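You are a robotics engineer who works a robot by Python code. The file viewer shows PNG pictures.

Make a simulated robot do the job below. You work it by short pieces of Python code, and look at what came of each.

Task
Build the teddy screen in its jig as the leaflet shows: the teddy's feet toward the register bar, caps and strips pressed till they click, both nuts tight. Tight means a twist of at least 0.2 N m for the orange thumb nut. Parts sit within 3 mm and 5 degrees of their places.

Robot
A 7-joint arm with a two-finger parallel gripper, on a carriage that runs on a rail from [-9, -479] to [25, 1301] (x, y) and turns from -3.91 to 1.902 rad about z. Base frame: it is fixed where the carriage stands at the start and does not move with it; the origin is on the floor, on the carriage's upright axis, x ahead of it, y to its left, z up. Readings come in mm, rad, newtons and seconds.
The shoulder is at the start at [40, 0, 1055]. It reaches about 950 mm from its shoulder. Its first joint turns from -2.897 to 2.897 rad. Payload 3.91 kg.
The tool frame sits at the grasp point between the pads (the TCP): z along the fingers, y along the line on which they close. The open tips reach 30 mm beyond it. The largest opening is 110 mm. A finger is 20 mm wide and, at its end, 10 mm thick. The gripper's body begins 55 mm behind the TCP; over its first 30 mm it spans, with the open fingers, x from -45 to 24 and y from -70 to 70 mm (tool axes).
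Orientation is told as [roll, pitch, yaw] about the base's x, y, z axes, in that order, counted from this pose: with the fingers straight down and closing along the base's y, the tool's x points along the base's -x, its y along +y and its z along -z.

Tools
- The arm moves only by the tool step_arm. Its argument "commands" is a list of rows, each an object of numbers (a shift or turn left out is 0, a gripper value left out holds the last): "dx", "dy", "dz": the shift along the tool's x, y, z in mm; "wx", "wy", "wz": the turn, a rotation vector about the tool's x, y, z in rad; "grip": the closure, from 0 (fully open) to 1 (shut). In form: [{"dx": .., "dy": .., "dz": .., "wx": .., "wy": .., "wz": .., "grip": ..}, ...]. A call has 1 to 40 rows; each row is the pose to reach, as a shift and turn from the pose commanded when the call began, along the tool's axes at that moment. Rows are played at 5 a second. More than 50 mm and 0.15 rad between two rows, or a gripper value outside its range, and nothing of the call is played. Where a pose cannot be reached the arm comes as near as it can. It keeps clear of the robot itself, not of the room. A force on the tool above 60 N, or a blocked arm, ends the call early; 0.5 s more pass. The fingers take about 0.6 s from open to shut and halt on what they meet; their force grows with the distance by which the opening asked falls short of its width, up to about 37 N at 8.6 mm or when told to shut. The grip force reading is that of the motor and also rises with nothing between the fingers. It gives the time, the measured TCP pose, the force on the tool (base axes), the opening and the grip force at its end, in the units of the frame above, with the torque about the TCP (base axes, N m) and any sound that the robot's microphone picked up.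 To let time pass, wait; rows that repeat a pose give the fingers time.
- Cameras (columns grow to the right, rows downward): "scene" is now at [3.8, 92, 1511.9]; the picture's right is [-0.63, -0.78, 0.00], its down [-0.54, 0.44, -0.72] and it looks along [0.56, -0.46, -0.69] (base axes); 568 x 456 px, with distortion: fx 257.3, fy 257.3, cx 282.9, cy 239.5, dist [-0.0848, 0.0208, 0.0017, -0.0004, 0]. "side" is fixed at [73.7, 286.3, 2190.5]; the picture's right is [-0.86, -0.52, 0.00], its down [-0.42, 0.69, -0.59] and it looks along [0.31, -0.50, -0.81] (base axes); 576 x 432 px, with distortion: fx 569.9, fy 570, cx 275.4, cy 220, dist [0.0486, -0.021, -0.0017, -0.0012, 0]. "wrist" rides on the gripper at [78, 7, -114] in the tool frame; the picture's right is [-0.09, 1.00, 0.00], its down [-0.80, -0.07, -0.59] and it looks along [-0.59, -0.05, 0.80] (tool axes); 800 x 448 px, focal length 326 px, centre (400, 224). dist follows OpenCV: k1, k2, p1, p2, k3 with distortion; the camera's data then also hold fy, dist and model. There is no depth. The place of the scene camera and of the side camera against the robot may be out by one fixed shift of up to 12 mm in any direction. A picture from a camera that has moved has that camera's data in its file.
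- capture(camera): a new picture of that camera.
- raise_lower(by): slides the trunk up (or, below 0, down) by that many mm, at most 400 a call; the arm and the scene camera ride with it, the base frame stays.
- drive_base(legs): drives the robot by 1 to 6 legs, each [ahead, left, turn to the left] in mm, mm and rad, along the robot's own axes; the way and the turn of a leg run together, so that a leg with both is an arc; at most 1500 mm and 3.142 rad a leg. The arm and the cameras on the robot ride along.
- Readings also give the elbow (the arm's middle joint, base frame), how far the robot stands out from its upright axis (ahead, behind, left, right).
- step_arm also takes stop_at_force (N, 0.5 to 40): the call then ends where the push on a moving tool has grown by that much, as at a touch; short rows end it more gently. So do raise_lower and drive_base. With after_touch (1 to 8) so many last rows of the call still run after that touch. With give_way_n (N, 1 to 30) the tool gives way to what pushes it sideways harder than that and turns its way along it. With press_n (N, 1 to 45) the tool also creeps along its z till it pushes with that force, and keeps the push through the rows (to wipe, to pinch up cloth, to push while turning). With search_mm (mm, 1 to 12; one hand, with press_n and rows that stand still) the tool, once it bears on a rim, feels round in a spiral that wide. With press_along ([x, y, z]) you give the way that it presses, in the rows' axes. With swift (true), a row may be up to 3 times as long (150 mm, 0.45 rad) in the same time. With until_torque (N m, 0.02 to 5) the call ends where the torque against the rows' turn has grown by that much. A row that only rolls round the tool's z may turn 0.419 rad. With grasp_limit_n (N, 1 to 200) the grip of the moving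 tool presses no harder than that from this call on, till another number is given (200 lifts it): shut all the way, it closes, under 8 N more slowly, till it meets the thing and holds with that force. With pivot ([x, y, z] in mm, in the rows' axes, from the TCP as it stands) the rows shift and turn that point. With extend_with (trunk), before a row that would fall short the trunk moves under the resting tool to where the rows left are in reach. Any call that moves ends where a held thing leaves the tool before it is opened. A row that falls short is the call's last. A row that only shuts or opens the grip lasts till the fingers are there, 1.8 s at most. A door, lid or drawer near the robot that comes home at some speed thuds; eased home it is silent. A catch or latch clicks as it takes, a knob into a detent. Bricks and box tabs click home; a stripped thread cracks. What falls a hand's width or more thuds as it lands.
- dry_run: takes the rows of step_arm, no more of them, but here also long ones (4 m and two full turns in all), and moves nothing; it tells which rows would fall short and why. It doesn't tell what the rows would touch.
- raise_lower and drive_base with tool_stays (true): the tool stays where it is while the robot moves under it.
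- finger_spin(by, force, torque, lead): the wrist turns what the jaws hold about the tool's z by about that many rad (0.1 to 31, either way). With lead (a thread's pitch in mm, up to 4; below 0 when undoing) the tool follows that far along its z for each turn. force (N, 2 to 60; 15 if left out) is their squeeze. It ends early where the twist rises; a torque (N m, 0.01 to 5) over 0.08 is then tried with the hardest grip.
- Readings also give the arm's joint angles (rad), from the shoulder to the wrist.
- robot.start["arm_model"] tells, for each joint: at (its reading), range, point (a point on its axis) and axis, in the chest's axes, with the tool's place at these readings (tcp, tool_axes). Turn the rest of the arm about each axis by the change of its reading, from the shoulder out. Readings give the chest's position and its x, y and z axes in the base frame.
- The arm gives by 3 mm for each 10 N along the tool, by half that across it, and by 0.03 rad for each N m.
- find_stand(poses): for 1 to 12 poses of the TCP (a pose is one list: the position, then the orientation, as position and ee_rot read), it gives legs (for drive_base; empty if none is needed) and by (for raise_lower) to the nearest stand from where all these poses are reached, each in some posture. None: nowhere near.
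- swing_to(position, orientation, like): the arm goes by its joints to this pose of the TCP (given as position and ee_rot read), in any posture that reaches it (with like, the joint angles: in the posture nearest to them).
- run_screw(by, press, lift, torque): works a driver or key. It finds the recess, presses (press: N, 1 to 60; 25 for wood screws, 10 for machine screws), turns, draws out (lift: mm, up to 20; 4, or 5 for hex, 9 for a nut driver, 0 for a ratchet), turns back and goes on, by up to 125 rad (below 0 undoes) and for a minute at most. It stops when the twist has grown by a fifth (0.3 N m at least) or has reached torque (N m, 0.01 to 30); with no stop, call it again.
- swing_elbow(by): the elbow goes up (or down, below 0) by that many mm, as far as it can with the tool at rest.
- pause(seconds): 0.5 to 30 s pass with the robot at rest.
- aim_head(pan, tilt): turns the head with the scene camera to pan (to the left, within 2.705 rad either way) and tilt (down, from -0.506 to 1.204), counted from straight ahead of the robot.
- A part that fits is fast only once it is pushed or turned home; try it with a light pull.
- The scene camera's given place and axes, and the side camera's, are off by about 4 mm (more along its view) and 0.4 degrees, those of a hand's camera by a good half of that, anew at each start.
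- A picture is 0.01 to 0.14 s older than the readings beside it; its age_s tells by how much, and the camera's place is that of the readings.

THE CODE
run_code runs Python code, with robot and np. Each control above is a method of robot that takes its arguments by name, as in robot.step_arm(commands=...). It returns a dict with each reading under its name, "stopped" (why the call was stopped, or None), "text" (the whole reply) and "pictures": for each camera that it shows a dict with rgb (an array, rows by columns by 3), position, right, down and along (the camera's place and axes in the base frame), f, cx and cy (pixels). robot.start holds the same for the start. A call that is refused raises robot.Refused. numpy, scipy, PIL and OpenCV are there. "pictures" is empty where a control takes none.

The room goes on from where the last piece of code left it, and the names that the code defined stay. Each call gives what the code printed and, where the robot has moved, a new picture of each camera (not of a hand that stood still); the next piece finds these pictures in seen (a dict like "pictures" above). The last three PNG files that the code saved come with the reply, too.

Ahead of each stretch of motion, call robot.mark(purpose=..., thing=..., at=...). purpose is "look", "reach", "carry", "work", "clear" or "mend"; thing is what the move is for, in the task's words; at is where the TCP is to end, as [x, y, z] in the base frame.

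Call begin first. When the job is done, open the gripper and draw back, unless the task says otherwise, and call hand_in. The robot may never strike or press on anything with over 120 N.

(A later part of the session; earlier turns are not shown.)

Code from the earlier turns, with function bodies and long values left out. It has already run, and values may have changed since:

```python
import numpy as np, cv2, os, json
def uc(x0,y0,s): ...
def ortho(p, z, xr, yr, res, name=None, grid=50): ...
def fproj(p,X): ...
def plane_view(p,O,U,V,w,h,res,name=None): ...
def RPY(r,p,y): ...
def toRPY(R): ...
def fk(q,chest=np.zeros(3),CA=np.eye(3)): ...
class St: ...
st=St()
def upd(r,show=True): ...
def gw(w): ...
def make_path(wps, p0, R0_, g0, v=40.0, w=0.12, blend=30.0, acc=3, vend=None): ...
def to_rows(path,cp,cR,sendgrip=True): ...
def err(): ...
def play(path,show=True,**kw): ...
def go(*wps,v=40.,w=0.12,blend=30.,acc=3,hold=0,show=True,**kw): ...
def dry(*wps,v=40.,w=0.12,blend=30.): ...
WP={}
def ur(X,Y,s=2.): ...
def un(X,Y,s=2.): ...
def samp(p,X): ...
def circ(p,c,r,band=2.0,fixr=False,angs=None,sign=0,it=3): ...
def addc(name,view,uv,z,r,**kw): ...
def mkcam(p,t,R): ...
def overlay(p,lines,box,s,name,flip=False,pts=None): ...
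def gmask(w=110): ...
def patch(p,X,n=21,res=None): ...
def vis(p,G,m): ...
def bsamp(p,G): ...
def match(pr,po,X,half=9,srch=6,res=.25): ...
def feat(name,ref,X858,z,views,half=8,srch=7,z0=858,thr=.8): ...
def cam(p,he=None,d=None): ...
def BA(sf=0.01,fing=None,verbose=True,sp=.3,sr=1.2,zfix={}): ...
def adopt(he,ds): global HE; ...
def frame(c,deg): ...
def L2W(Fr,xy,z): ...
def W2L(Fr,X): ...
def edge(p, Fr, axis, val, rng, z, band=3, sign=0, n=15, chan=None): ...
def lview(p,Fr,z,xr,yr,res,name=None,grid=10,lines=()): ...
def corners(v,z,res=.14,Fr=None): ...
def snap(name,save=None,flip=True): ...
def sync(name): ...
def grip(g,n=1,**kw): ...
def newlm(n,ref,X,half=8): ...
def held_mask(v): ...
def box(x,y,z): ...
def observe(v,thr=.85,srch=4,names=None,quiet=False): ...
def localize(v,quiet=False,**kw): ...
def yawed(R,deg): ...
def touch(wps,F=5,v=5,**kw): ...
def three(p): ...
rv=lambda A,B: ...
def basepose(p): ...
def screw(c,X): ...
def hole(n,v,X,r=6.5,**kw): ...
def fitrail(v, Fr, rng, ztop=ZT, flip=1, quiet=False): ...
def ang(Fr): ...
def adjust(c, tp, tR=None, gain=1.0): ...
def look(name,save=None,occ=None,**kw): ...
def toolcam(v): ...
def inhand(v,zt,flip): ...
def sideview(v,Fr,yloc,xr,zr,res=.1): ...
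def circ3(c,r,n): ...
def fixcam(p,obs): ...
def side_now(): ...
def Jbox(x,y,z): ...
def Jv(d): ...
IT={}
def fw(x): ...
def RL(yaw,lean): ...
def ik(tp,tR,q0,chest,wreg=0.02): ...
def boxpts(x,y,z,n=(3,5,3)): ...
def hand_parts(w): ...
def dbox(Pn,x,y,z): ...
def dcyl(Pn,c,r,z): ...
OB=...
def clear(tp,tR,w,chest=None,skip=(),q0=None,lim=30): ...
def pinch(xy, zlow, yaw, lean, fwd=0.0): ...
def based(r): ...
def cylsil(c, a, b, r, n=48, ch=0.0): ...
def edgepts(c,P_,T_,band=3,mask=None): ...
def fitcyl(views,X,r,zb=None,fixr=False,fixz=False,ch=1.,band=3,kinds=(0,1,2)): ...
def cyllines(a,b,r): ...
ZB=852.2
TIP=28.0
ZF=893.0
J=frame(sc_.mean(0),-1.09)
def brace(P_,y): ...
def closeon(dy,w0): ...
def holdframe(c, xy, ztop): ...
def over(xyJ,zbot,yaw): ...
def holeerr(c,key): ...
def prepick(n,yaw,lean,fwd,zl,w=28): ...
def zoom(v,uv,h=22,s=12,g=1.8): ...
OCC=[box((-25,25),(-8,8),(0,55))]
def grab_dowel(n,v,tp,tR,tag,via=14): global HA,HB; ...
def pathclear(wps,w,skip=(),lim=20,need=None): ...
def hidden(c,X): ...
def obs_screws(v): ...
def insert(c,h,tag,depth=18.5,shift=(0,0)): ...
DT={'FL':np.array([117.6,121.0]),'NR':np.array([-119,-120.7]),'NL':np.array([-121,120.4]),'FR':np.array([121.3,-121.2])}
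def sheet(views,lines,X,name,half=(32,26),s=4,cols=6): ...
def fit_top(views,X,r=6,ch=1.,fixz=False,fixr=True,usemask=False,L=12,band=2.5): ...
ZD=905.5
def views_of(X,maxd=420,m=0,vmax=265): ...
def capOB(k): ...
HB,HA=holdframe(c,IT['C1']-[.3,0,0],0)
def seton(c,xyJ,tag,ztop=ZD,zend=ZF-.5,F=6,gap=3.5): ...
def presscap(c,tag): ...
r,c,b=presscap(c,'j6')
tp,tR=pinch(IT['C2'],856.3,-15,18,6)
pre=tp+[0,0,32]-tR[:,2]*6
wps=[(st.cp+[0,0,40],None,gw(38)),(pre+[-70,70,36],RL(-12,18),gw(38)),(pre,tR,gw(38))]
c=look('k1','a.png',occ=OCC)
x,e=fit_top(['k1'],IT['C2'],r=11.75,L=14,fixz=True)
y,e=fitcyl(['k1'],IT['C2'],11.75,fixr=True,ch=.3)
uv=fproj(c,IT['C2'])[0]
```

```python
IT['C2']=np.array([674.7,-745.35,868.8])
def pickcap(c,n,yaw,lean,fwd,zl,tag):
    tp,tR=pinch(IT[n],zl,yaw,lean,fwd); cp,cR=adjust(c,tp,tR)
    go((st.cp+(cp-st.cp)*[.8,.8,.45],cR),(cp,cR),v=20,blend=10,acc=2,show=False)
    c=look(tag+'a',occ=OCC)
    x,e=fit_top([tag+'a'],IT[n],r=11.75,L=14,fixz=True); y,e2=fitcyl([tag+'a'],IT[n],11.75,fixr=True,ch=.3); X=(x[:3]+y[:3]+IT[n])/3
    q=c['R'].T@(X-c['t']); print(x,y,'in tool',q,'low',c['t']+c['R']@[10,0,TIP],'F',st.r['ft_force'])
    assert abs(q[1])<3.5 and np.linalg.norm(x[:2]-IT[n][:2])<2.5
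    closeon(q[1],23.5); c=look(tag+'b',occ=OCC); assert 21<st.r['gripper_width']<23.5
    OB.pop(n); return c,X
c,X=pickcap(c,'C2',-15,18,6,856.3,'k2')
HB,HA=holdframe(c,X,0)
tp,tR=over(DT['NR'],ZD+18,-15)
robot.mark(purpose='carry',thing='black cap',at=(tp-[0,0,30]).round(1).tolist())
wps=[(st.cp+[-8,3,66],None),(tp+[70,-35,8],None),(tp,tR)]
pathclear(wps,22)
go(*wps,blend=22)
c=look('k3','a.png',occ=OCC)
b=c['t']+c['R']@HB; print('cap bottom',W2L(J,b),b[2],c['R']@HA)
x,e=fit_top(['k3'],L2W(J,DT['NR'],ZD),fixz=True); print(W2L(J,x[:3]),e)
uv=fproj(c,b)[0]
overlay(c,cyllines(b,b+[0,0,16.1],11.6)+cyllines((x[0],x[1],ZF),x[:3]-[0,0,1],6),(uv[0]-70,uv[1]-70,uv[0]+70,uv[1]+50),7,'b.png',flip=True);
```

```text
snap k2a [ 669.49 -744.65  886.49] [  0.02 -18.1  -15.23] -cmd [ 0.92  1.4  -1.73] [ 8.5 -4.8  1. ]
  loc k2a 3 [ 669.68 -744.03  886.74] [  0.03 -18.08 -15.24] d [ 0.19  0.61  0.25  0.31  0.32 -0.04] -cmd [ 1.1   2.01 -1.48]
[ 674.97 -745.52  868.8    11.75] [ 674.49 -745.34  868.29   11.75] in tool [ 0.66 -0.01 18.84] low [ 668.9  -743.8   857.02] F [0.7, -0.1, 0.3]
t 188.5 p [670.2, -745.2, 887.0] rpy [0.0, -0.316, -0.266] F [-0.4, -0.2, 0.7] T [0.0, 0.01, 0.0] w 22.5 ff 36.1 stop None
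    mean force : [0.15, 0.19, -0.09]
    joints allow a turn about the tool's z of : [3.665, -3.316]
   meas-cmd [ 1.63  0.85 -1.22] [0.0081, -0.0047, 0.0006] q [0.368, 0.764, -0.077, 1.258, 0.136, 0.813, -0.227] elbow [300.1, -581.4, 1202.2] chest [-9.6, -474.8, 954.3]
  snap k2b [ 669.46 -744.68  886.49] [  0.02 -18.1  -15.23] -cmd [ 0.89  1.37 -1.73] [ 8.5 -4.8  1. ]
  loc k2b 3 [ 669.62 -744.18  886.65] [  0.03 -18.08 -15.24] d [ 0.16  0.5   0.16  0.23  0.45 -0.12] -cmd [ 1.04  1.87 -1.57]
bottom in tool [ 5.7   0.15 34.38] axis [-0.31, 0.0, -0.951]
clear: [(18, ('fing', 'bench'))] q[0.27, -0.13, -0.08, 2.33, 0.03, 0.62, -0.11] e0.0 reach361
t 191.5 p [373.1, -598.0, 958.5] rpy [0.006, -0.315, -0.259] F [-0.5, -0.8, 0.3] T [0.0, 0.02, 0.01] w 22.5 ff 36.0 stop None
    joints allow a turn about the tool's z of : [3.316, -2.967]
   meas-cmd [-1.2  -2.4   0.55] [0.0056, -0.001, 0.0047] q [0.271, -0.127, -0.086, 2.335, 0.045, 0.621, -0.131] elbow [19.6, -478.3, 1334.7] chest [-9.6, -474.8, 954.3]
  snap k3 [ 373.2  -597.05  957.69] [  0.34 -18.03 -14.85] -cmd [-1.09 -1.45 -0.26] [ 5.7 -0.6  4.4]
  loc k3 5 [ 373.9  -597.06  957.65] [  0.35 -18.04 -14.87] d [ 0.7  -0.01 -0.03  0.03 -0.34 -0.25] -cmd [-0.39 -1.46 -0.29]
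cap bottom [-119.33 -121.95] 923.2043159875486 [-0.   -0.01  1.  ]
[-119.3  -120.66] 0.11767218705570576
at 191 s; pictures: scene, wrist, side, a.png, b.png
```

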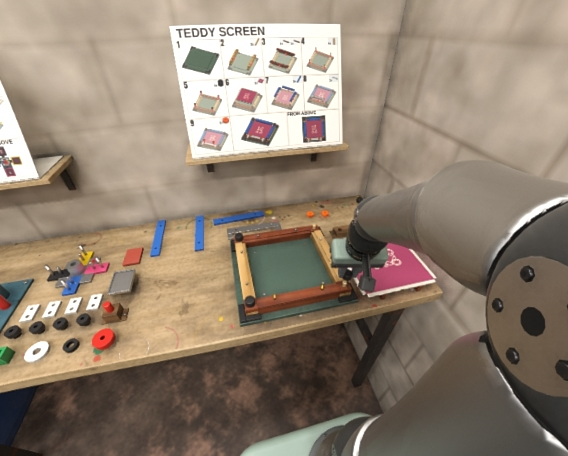

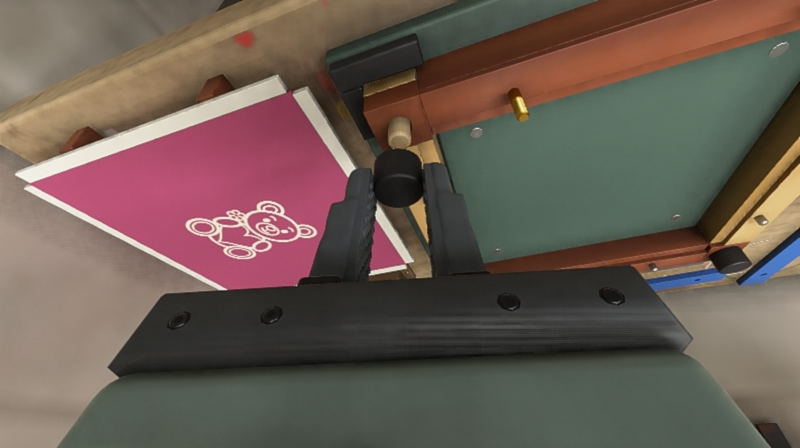

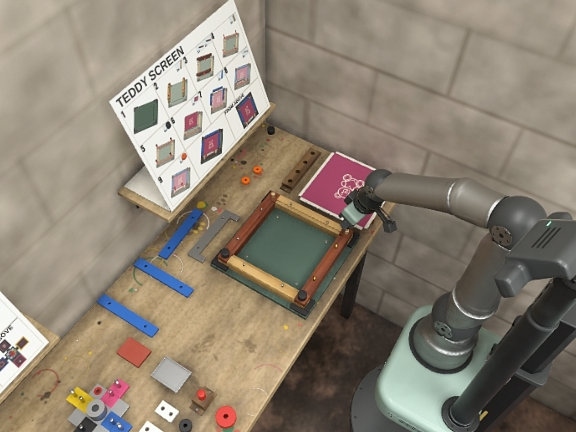

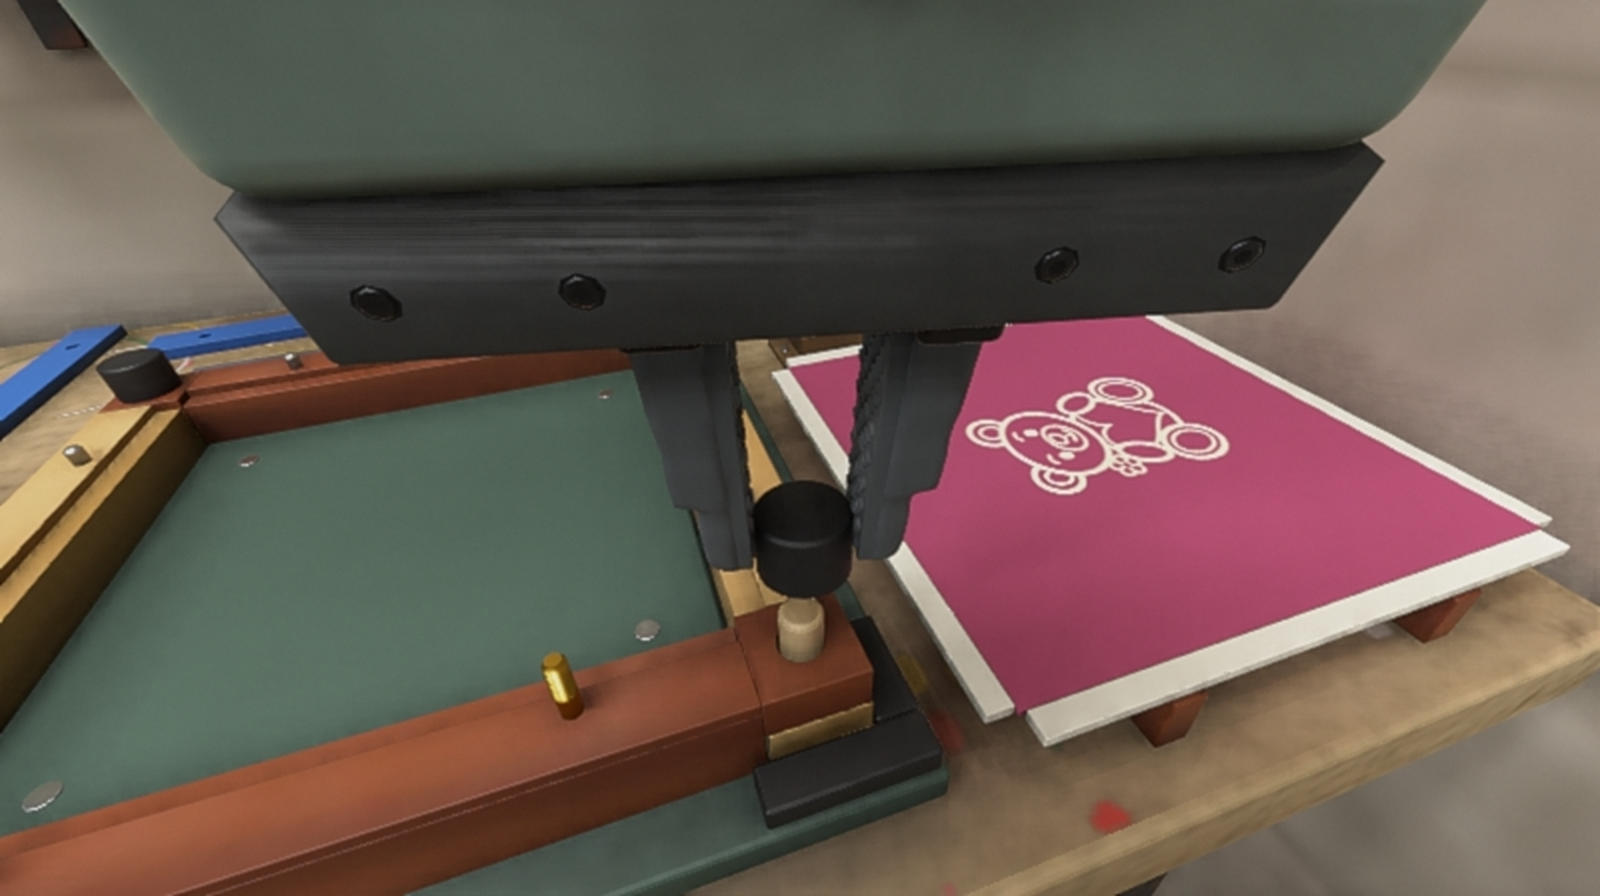

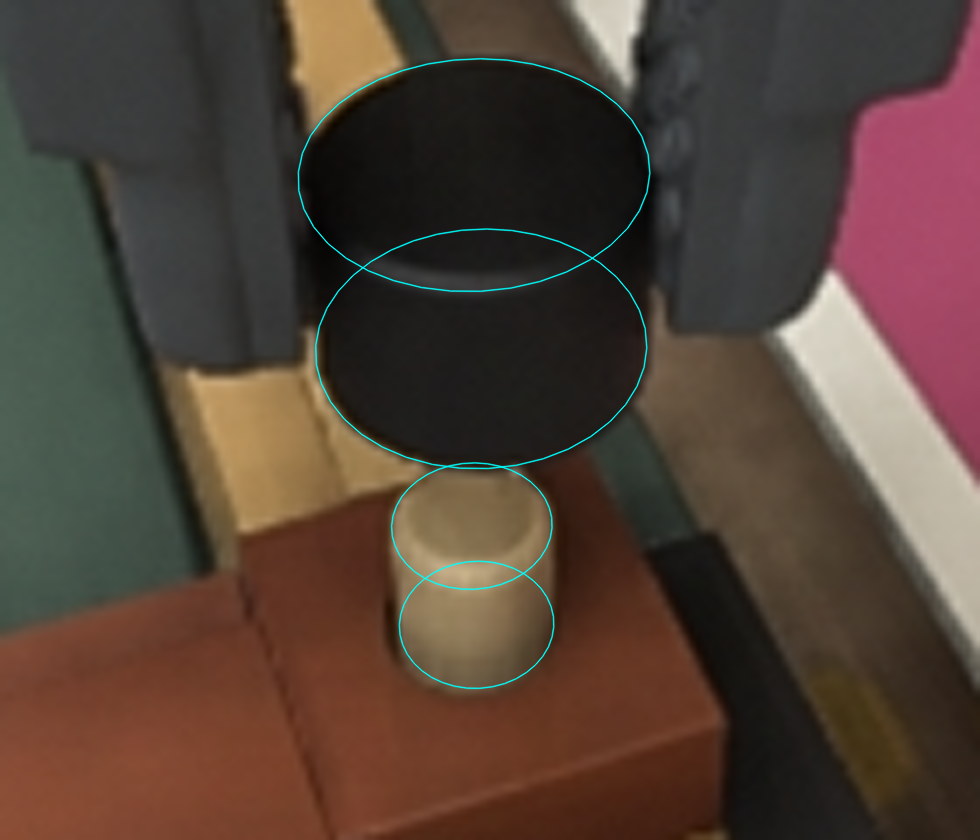

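```python
HB=HB+[-.3,-.35,0]; DT['NR']=np.array([-119.5,-120.7])
r,c,b=seton(c,DT['NR'],'k4')
if b[2]<897.5 and b[2]>894: r,c,b=presscap(c,'k5')
```

```text
snap k4a [ 374.39 -595.26  942.66] [  0.43 -17.96 -14.89] -cmd [ 0.42 -1.33 -0.99] [7.4 0.1 4.2]
  loc k4a 5 [ 374.58 -595.52  942.66] [  0.37 -17.96 -14.88] d [ 0.2  -0.26 -0.   -0.93  0.22 -0.11] -cmd [ 0.62 -1.58 -0.99]
hover [-118.53 -120.78] 908.2935650548548 aim [-119.5 -120.7]
t 194.2 p [372.2, -596.4, 930.8] rpy [0.008, -0.313, -0.26] F [-0.8, -0.1, -0.4] T [-0.02, 0.02, 0.01] w 22.5 ff 37.2 stop stopped in row 5: the force on the tool changed by as much as was asked; the commanded pose now lies on the row's line, as far along as the tool got
    joints allow a turn about the tool's z of : [3.142, -2.967]
    stopped in row 5 : the force on the tool changed by as much as was asked; the commanded pose now lies on the row's line, as far along as the tool got
  snap k4b [ 372.31 -595.44  929.28] [  0.42 -17.98 -14.92] -cmd [ 0.11  0.96 -1.52] [ 7.3 -0.2  3.7]
  loc k4b 4 [ 373.16 -595.46  929.33] [  0.36 -17.99 -14.87] d [ 0.85 -0.02  0.05 -1.16  0.15  0.39] -cmd [ 0.96  0.94 -1.47]
bottom [-119.94 -120.76] 894.965559978652
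t 196.1 p [373.5, -595.7, 928.4] rpy [0.005, -0.315, -0.258] F [0.0, -0.2, 0.6] T [-0.02, -0.06, 0.03] w 22.5 ff 37.1 stop stopped in row 6: the force on the tool changed by as much as was asked; the commanded pose now lies on the row's line, as far along as the tool got
    joints allow a turn about the tool's z of : [3.142, -2.967]
    heard : snap
    stopped in row 6 : the force on the tool changed by as much as was asked; the commanded pose now lies on the row's line, as far along as the tool got
  snap k5 [ 373.46 -595.3   927.6 ] [  0.31 -18.09 -14.79] -cmd [-0.04  0.4  -0.8 ] [ 4.8 -1.6  5.4]
  loc k5 4 [ 373.96 -595.41  927.95] [  0.26 -18.11 -14.76] d [ 0.5  -0.11  0.35 -0.82 -0.18  0.23] -cmd [ 0.46  0.29 -0.45]
bottom [-119.08 -120.76] 893.5972380476247 HEARD snap
t 196.5 p [373.6, -595.7, 928.4] rpy [0.005, -0.317, -0.257] F [-1.2, 0.3, 0.4] T [-0.01, -0.07, 0.03] w 22.5 ff 36.3 stop None
    joints allow a turn about the tool's z of : [3.142, -2.967]
   meas-cmd [ 0.1   0.   -0.93] [0.0042, -0.0027, 0.0064] q [0.265, -0.077, -0.089, 2.384, 0.058, 0.522, -0.145] elbow [37.6, -482.5, 1335.3] chest [-9.6, -474.8, 954.2]
at 197 s; pictures: scene, wrist, side, a.png
```

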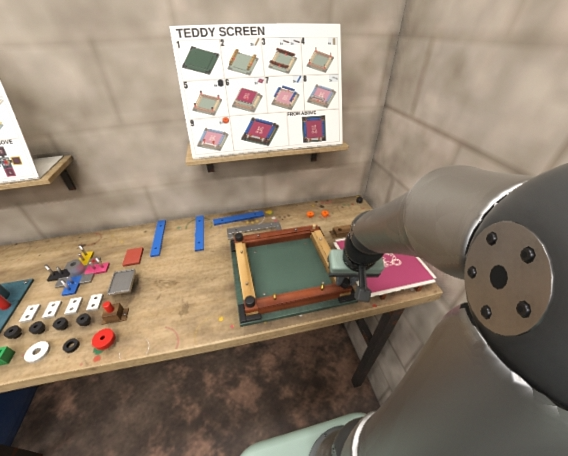

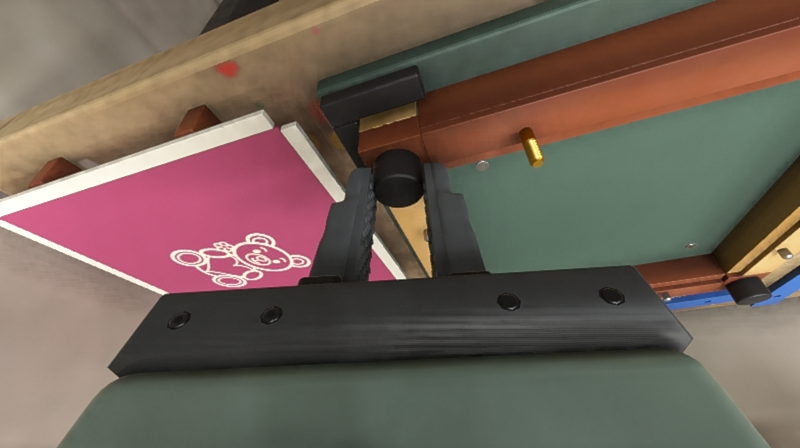

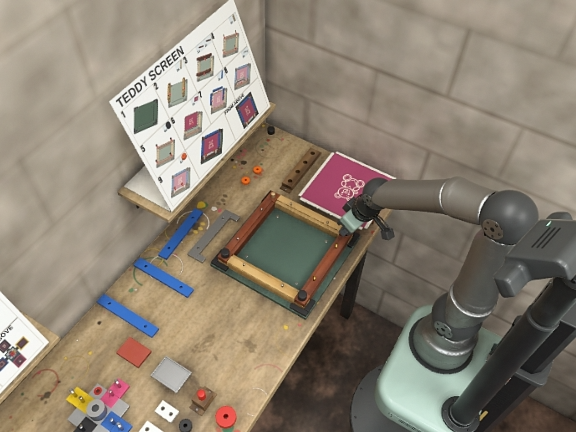

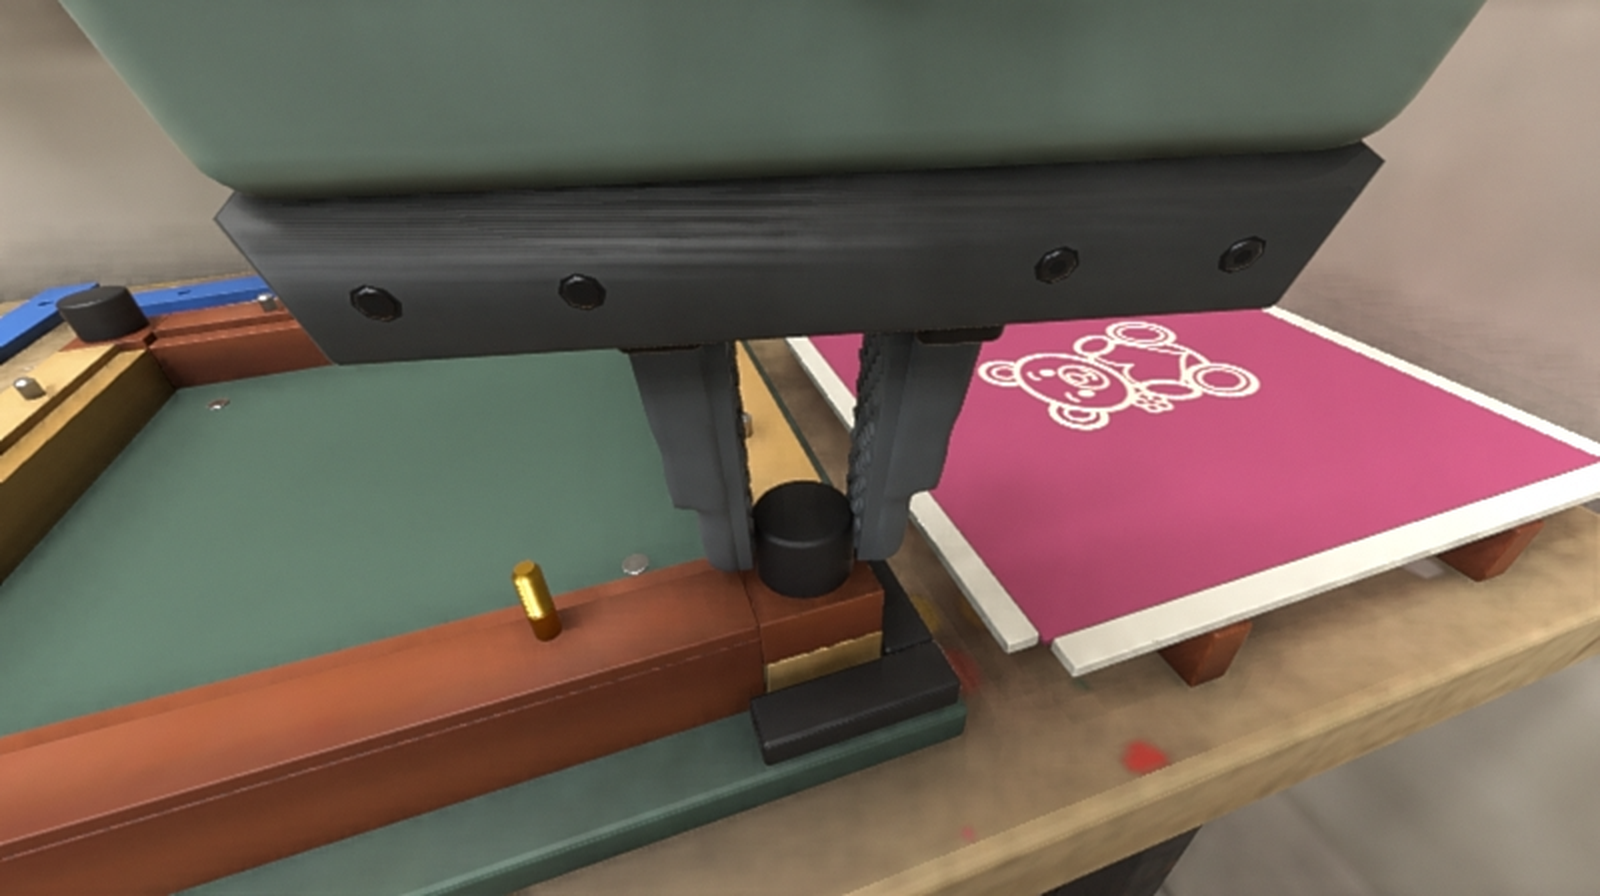

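```python
capOB('NR')
ch=np.array(st.r['chest position'])
for yaw,lean,fwd in [(-46,45,1),(-46,42,2),(-46,48,1),(-44,45,1),(-46,40,2)]:
    tp,tR=pinch(IT['C4'],856,yaw,lean,fwd)
    print(yaw,lean,tp,clear(tp,tR,36,ch,skip=('C4',)))
    print('   pre',clear(tp+[0,0,22]-tR[:,2]*18,tR,36,ch,skip=('C4',)))
tp,tR=pinch(IT['C4'],856,-46,45,1); pre=tp+[0,0,22]-tR[:,2]*18
wps=[(st.cp+[0,0,42],None,gw(36)),(pre+[-90,90,45],RL(-42,42),gw(36)),(pre,tR,gw(36))]
pathclear(wps,36); dry(*wps,(tp,tR))
```

```text
-46 45 [ 772.06 -843.32  882.87] ([(4, 'fing', 'bench'), (14, 'body', 'right'), (15, 'body', 'back'), (19, 'fing', 'back'), (19, 'fing', 'right')], 'q[0.35, 1.02, -0.09, 0.92, -0.46, 0.52, 0.75] e0.0 reach697')
   pre ([(15, 'fore', 'shelf'), (18, 'wrist', 'shelf'), (23, 'body', 'right'), (24, 'body', 'back'), (28, 'fing', 'back'), (28, 'fing', 'right')], 'q[0.34, 0.94, -0.09, 0.97, -0.46, 0.55, 0.74] e0.0 reach690')
-46 42 [ 772.36 -843.63  883.5 ] ([(4, 'fing', 'bench'), (11, 'body', 'right'), (12, 'body', 'back'), (19, 'fing', 'right'), (20, 'fing', 'back')], 'q[0.37, 1.04, -0.07, 0.85, -0.39, 0.6, 0.67] e0.0 reach706')
   pre ([(7, 'fore', 'shelf'), (10, 'wrist', 'shelf'), (20, 'body', 'right'), (21, 'body', 'back'), (27, 'fing', 'right'), (28, 'fing', 'back')], 'q[0.36, 0.97, -0.07, 0.9, -0.38, 0.63, 0.66] e0.0 reach700')
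-46 48 [ 771.1  -842.33  882.17] ([(4, 'fing', 'bench'), (18, 'body', 'right'), (19, 'body', 'back'), (19, 'fing', 'right'), (20, 'fing', 'back'), (26, 'cam', 'bench')], 'q[0.33, 1.0, -0.12, 0.98, -0.54, 0.44, 0.86] e0.0 reach688')
   pre ([(24, 'fore', 'shelf'), (27, 'body', 'right'), (27, 'wrist', 'shelf'), (28, 'body', 'back'), (29, 'fing', 'back'), (29, 'fing', 'right')], 'q[0.32, 0.92, -0.12, 1.04, -0.54, 0.47, 0.85] e0.0 reach680')
-44 45 [ 771.72 -843.66  882.87] ([(4, 'fing', 'bench'), (12, 'body', 'right'), (17, 'body', 'back'), (18, 'fing', 'right'), (20, 'fing', 'back')], 'q[0.36, 1.01, -0.09, 0.93, -0.42, 0.5, 0.69] e0.0 reach695')
   pre ([(17, 'fore', 'shelf'), (20, 'wrist', 'shelf'), (21, 'body', 'right'), (27, 'body', 'back'), (27, 'fing', 'right'), (29, 'fing', 'back')], 'q[0.35, 0.94, -0.09, 0.98, -0.42, 0.52, 0.68] e0.0 reach688')
-46 40 [ 773.03 -844.33  883.88] ([(4, 'fing', 'bench'), (9, 'body', 'right'), (10, 'body', 'back'), (19, 'fing', 'back'), (19, 'fing', 'right')], 'q[0.38, 1.06, -0.06, 0.79, -0.34, 0.66, 0.62] e0.0 reach712')
   pre ([(4, 'fore', 'shelf'), (7, 'wrist', 'shelf'), (17, 'body', 'right'), (18, 'body', 'back'), (27, 'fing', 'back'), (27, 'fing', 'right')], 'q[0.37, 0.99, -0.06, 0.84, -0.34, 0.69, 0.61] e0.0 reach707')
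clear: [(7, ('fing', 'dNR')), (11, ('fore', 'shelf')), (14, ('wrist', 'shelf')), (18, ('fing', 'frame'))] q[0.32, 0.95, -0.15, 0.97, -0.38, 0.54, 0.7] e0.0 reach690
Traceback (most recent call last):
  File "code105", line 9, in <module>
    pathclear(wps,36); dry(*wps,(tp,tR))
    ~~~~~~~~~^^^^^^^^
  File "code66", line 10, in pathclear
    assert not bad,bad
           ^^^^^^^
AssertionError: [(('fore', 'shelf'), 11)]
at 197 s; pictures: none, as the robot has not moved
```

```python
tp,tR=pinch(IT['C4'],856,-46,48,1); pre=tp+[0,0,20]-tR[:,2]*20
wps=[(st.cp+[0,0,42],None,gw(36)),(pre+[-100,100,42],RL(-44,46),gw(36)),(pre,tR,gw(36))]
pathclear(wps,36); r=dry(*wps,(tp,tR))
assert 'every row' in r['text']
robot.mark(purpose='clear',thing='black cap',at=(st.p+[0,0,42]).round(1).tolist())
play([(st.cp+[0,0,-.5],st.cR,gw(36))],show=False)
robot.mark(purpose='reach',thing='black cap',at=tp.round(1).tolist())
go(*wps)
c=look('m1','a.png',occ=OCC)
x,e=fit_top(['m1'],IT['C4'],r=11.75,L=14,fixz=True); print(x,e)
y,e=fitcyl(['m1'],IT['C4'],11.75,fixr=True,ch=.3); print(y,e)
z,e=fit_top(['m1','j1','j2'],IT['C4'],r=11.75,L=14); print(z,e)
uv=fproj(c,IT['C4'])[0]
overlay(c,cyllines((*x[:2],ZB),x[:3]-[0,0,.5],11.6),(uv[0]-70,uv[1]-50,uv[0]+70,uv[1]+50),7,'b.png',flip=True);
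```

```text
clear: [(7, ('fing', 'dNR')), (18, ('fing', 'frame'))] q[0.31, 0.92, -0.14, 1.05, -0.52, 0.46, 0.84] e0.0 reach679
17 every row is in reach
t 200.7 p [760.8, -827.4, 913.2] rpy [-0.001, -0.832, -0.798] F [0.9, 0.3, 0.5] T [0.01, 0.01, 0.02] w 35.8 ff 0.1 stop None
    joints allow a turn about the tool's z of : [2.967, -4.189]
   meas-cmd [ 0.03  4.23 -2.35] [0.0037, 0.0045, 0.0041] q [0.25, 0.93, -0.25, 1.051, -0.358, 0.438, 0.745] elbow [345.4, -565.4, 1152.8] chest [-9.6, -474.8, 954.3]
  snap m1 [ 761.39 -827.75  912.89] [ -0.07 -47.73 -45.73] -cmd [ 0.61  3.88 -2.66] [2.9 3.9 3.8]
  loc m1 3 [ 761.08 -827.81  914.59] [ -0.1  -47.72 -45.7 ] d [-0.31 -0.06  1.7  -0.21  0.42  0.1 ] -cmd [ 0.3   3.82 -0.96]
[ 782.74 -854.29  868.8    11.75] 0.2915337773210011
[ 781.15 -852.52  868.85   11.75] 0.014579314052328566
[ 780.57 -851.96  869.98   11.75] 0.20386606693891138
at 201 s; pictures: scene, wrist, side, a.png, b.png
```

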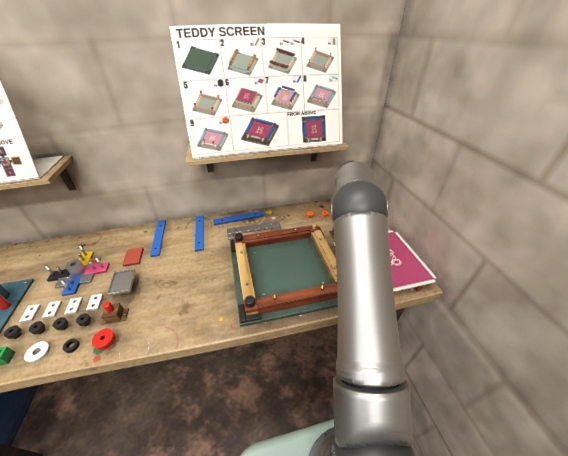

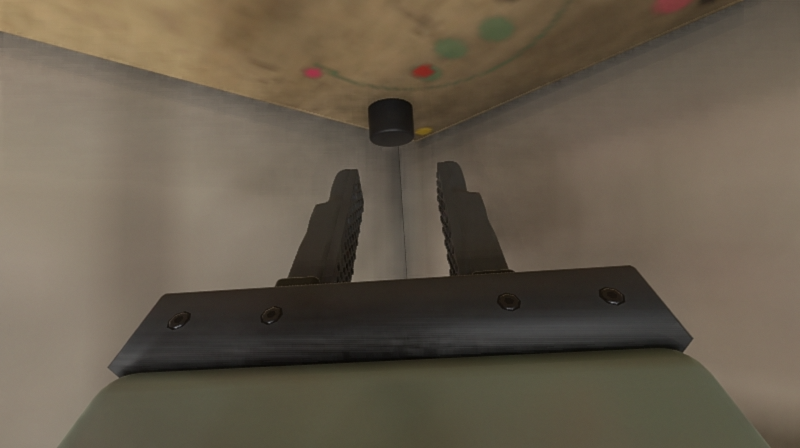

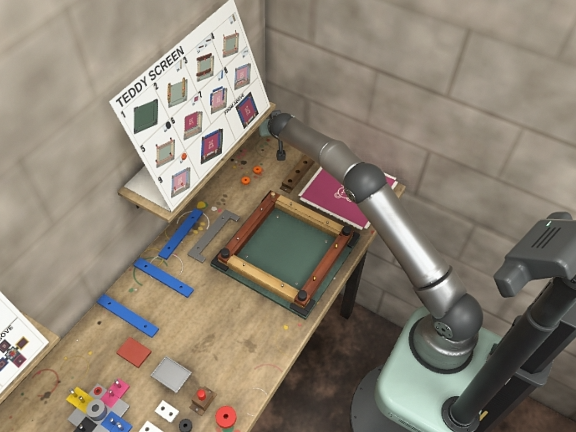

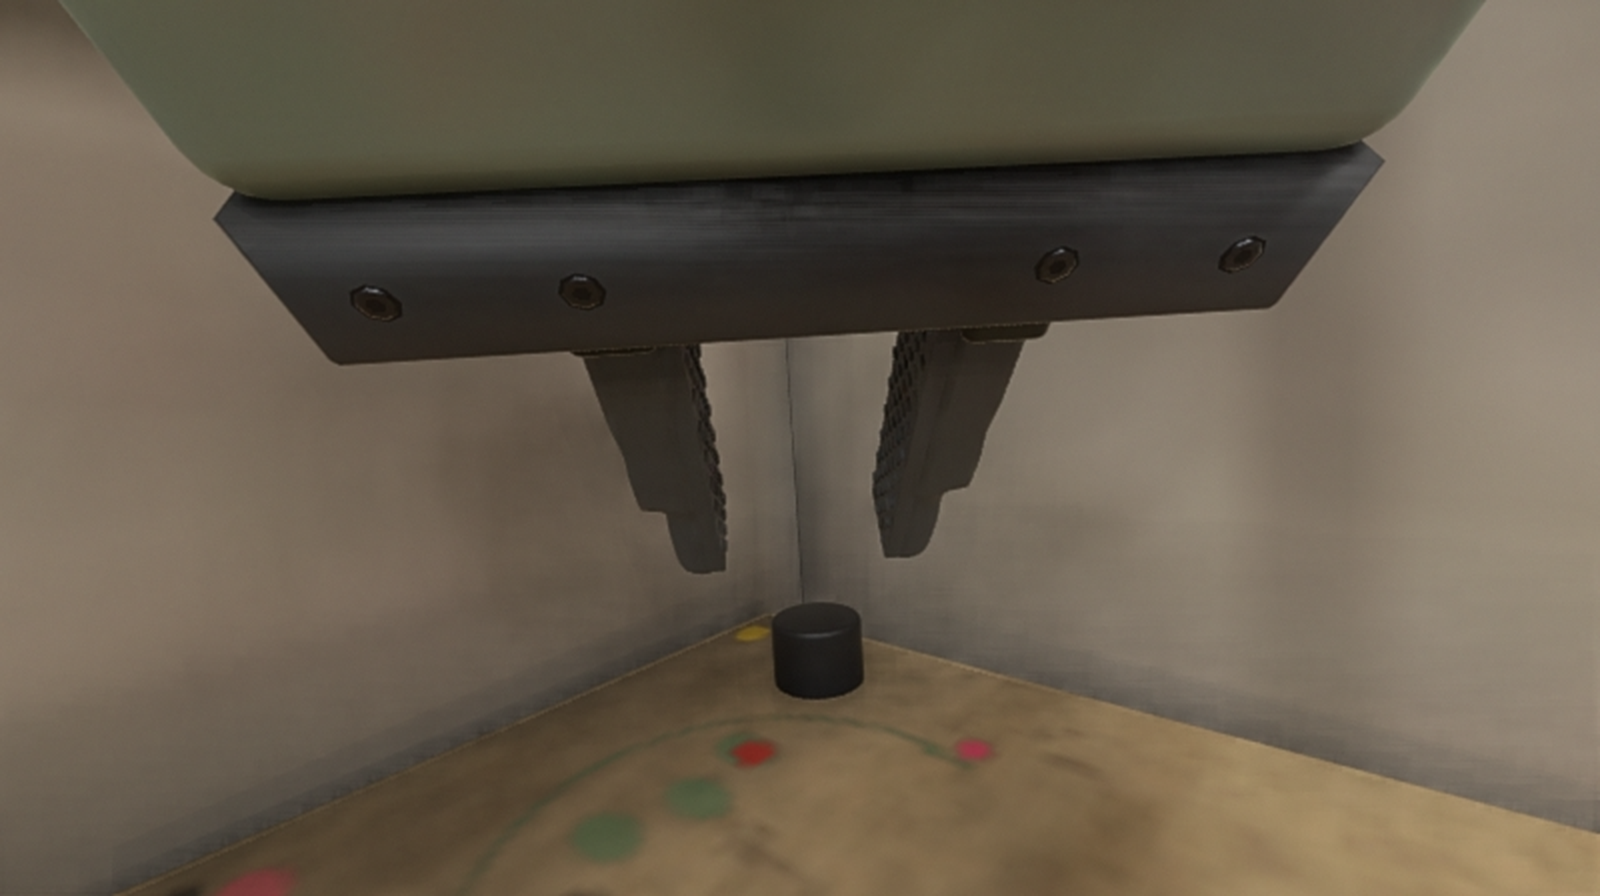

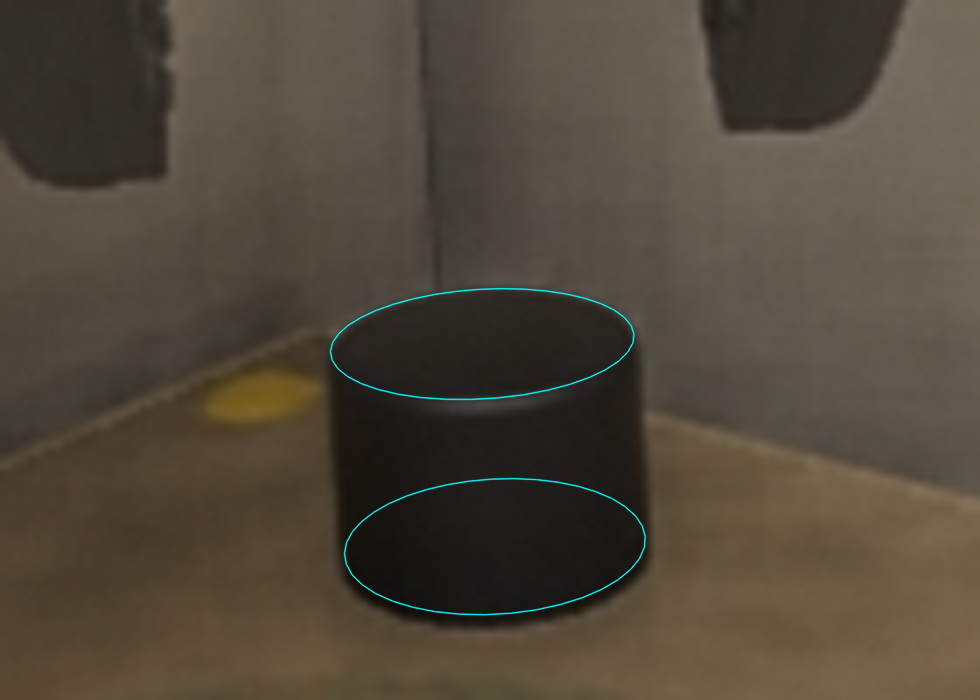

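```python
IT['C4']=np.array([780.9,-852.3,868.8])
tp,tR=pinch(IT['C4'],855.8,-46,48,0.5); cp,cR=adjust(c,tp,tR); cp=cp+[0,.8,0]
r=touch([(st.cp+(cp-st.cp)*[.5,.6,.5],cR),(cp,cR)],F=6,v=8)
c=look('m2','a.png',occ=OCC)
x,e=fit_top(['m2'],IT['C4'],r=11.75,L=14,fixz=True); print(x,e)
y,e=fitcyl(['m2'],IT['C4'],11.75,fixr=True,ch=.3); print(y,e)
for vs in (['m1'],['m2'],['i1'],['i2'],['k1'],['k2a']):
    X0=IT[{'m':'C4','i':'C3','k':'C2'}[vs[0][0]]]
    z,e=fitcyl(vs,(*X0[:2],868.8),11.75,fixr=True,fixz=True,kinds=(0,)); print(vs,'by width',z,e)
print('in tool',c['R'].T@(IT['C4']-c['t']),'low',c['t']+c['R']@[10,0,TIP])
```

```text
t 202.7 p [772.0, -844.2, 879.1] rpy [0.005, -0.838, -0.81] F [0.1, -0.3, 0.1] T [-0.01, 0.0, 0.01] w 35.8 ff 0.1 stop None
    joints allow a turn about the tool's z of : [2.967, -4.189]
  snap m2 [ 771.64 -843.33  878.91] [  0.38 -48.01 -46.5 ] -cmd [ 1.2   1.48 -4.01] [5.5 0.9 0. ]
  loc m2 0 [ 771.64 -843.33  878.91] [  0.38 -48.01 -46.5 ] d None -cmd [ 1.2   1.48 -4.01]
[ 780.07 -852.81  868.8    11.75] 0.058397095142092514
[ 779.83 -852.51  867.06   11.75] 0.09107197991146396
['m1'] by width [ 780.42 -851.56  868.8    11.75] 0.0
['m2'] by width [ 780.11 -852.85  868.8    11.75] 1.4874768083927847e-09
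['i1'] by width [ 761.22 -570.49  868.8    11.75] 0.00013698137140790052
['i2'] by width [ 761.74 -570.32  868.8    11.75] 0.0025878796348937387
['k1'] by width [ 674.85 -745.38  868.8    11.75] 0.0
['k2a'] by width [ 675.44 -745.72  868.8    11.75] 7.194389167122724e-05
in tool [-1.1   0.44 16.34] low [ 781.49 -853.45  852.75]
at 203 s; pictures: scene, wrist, side, a.png
```

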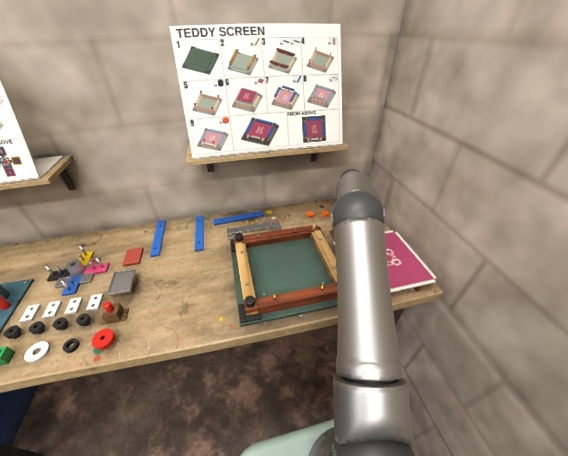

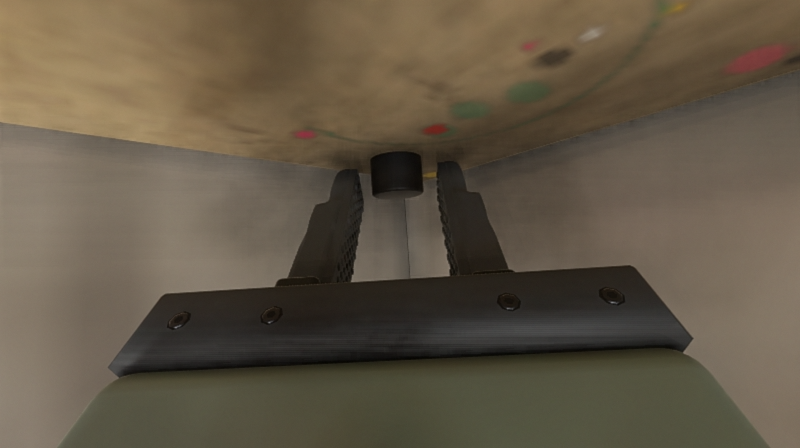

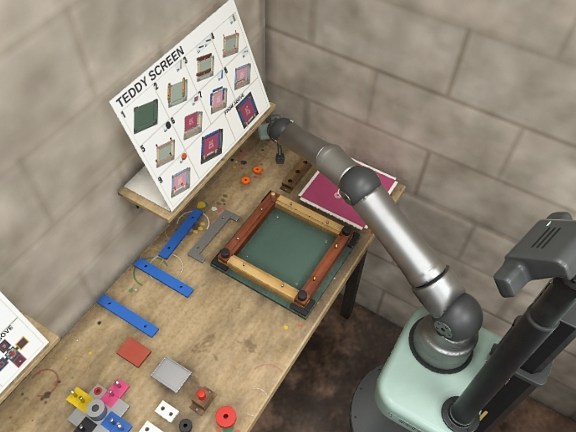

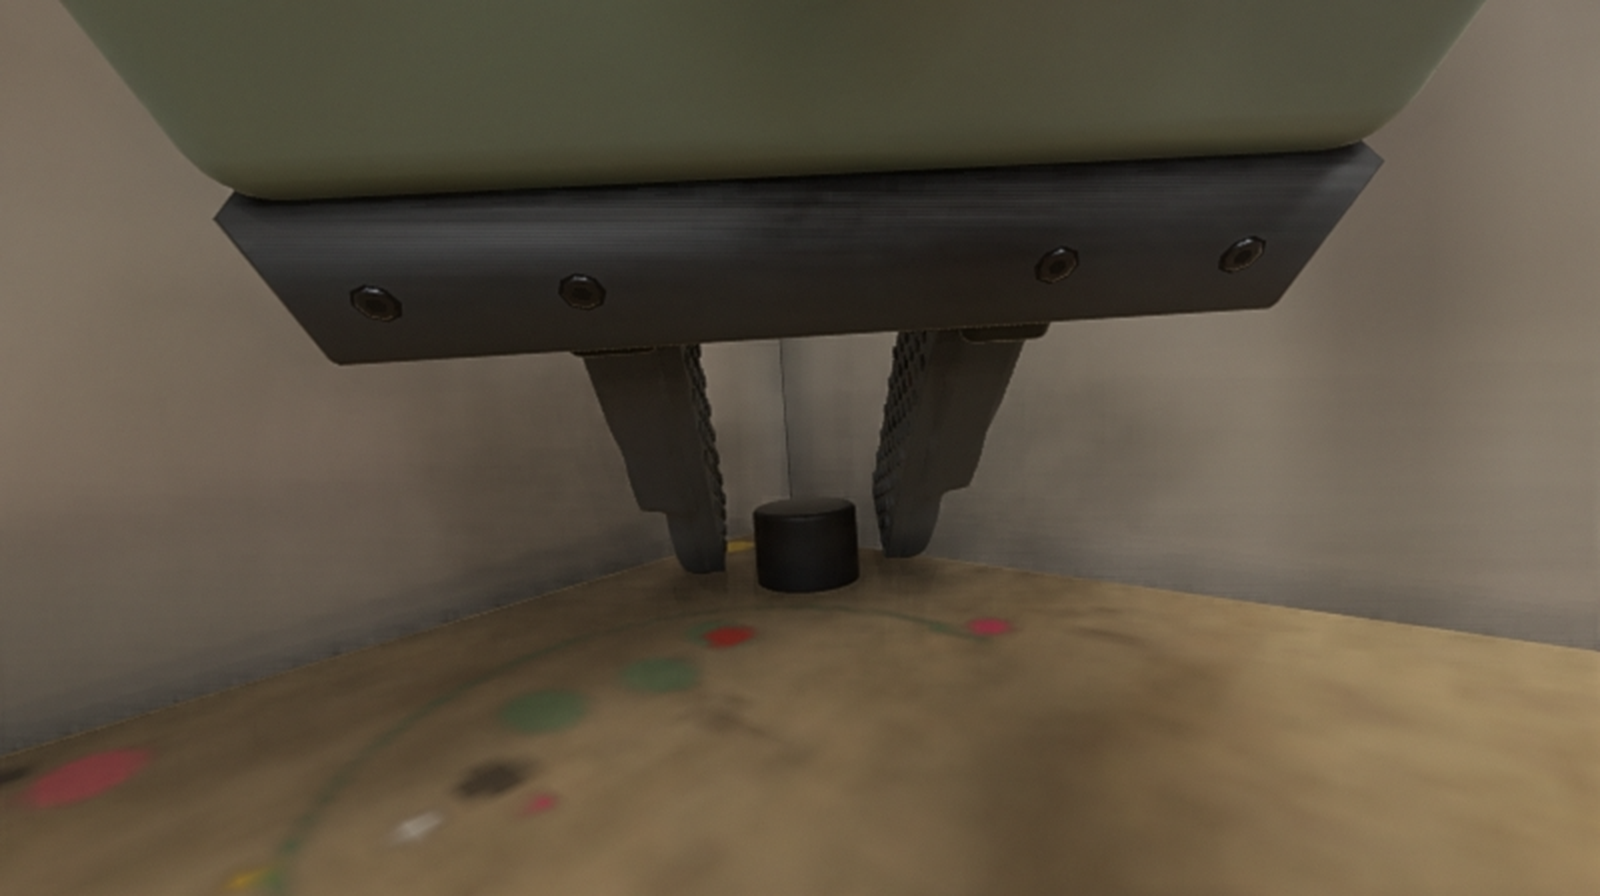

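```python
WP['m2']['d']=np.array([-.3,0,1.55,0,0,0]); c=cam('m2')
y,e=fitcyl(['m2'],IT['C4'],11.75,fixr=True,ch=.3); z,e=fitcyl(['m2'],(*IT['C4'][:2],868.8),11.75,fixr=True,fixz=True,kinds=(0,)); print(y,z)
X=z[:3]-np.array([.69,-.72,0])*.4
q=c['R'].T@(X-c['t']); print(q)
HB,HA=holdframe(c,X,0)
closeon(q[1],23.5); assert 21<st.r['gripper_width']<23.5
p=snap('m3','b.png'); OB.pop('C4')
tp,tR=over(DT['FR'],ZD+14,-20)
robot.mark(purpose='carry',thing='black cap',at=(tp-[0,0,26]).round(1).tolist())
wps=[(st.cp+[-12,12,26],None),(st.cp+[-75,90,66],RL(-40,48)),(tp+[20,-35,5],RL(-24,48)),(tp,tR)]
pathclear(wps,22)
go(*wps,blend=25)
c=look('m4','a.png',occ=OCC)
b=c['t']+c['R']@HB; print('cap bottom',W2L(J,b),b[2],c['R']@HA)
x,e=fit_top(['m4'],L2W(J,DT['FR'],ZD),fixz=True); print(W2L(J,x[:3]),e)
x,e=fit_top(['m4','j1','j2'],L2W(J,DT['FR'],ZD)); print(W2L(J,x[:3]),x[2],e)
uv=fproj(c,b)[0]
overlay(c,cyllines(b,b+[0,0,16.1],11.6)+cyllines((x[0],x[1],ZF),x[:3]-[0,0,1],6),(uv[0]-70,uv[1]-70,uv[0]+70,uv[1]+50),7,'b.png',flip=True);
```

```text
[ 779.41 -852.37  868.62   11.75] [ 779.69 -852.7   868.8    11.75]
[ 0.54 -0.5  16.83]
bottom in tool [12.88 -0.57 27.93] axis [-0.743, 0.004, -0.669]
t 204.2 p [770.0, -842.5, 879.2] rpy [0.005, -0.838, -0.81] F [0.0, 1.0, -0.3] T [0.0, 0.0, -0.03] w 23.1 ff 36.5 stop None
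    mean force : [0.23, 0.06, -0.12]
    joints allow a turn about the tool's z of : [2.967, -4.189]
   meas-cmd [-0.08  2.66 -3.73] [0.0048, 0.0017, 0.0004] q [0.269, 1.014, -0.255, 0.986, -0.349, 0.414, 0.756] elbow [358.7, -575.1, 1127.1] chest [-9.6, -474.8, 954.3]
  snap m3 [ 770.23 -842.13  879.36] [  0.33 -48.04 -46.43] -cmd [ 0.15  3.03 -3.57] [4.7 1.  0.6]
clear: [(15, ('fing', 'bench')), (16, ('fing', 'dFR'))] q[-0.26, 0.35, -0.5, 2.02, -0.72, -0.01, 0.93] e0.0 reach459
t 206.9 p [605.6, -596.6, 945.3] rpy [0.001, -0.835, -0.356] F [-1.0, -0.2, -0.3] T [0.03, -0.01, -0.02] w 23.1 ff 36.5 stop None
    joints allow a turn about the tool's z of : [4.189, -4.887]
   meas-cmd [-1.89  1.56 -2.46] [0.0017, 0.0026, -0.0062] q [-0.279, 0.349, -0.513, 2.025, -0.49, -0.017, 0.714] elbow [192.2, -448.5, 1300.8] chest [-9.5, -474.8, 954.3]
  snap m4 [ 605.88 -596.56  945.2 ] [  0.17 -47.84 -20.37] -cmd [-1.61  1.6  -2.56] [ 2.9  2.1 -4.3]
  loc m4 2 [ 606.15 -596.71  946.01] [  0.24 -47.9  -20.44] d [ 0.27 -0.15  0.82  0.4  -1.11 -0.43] -cmd [-1.34  1.45 -1.75]
cap bottom [ 119.19 -120.04] 917.7285317278223 [ 0. -0.  1.]
[ 120.34 -120.99] 0.14664125683491328
[ 121.09 -121.65] 905.1721702731943 0.13631950552597036
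at 207 s; pictures: scene, wrist, side, a.png, b.png
```

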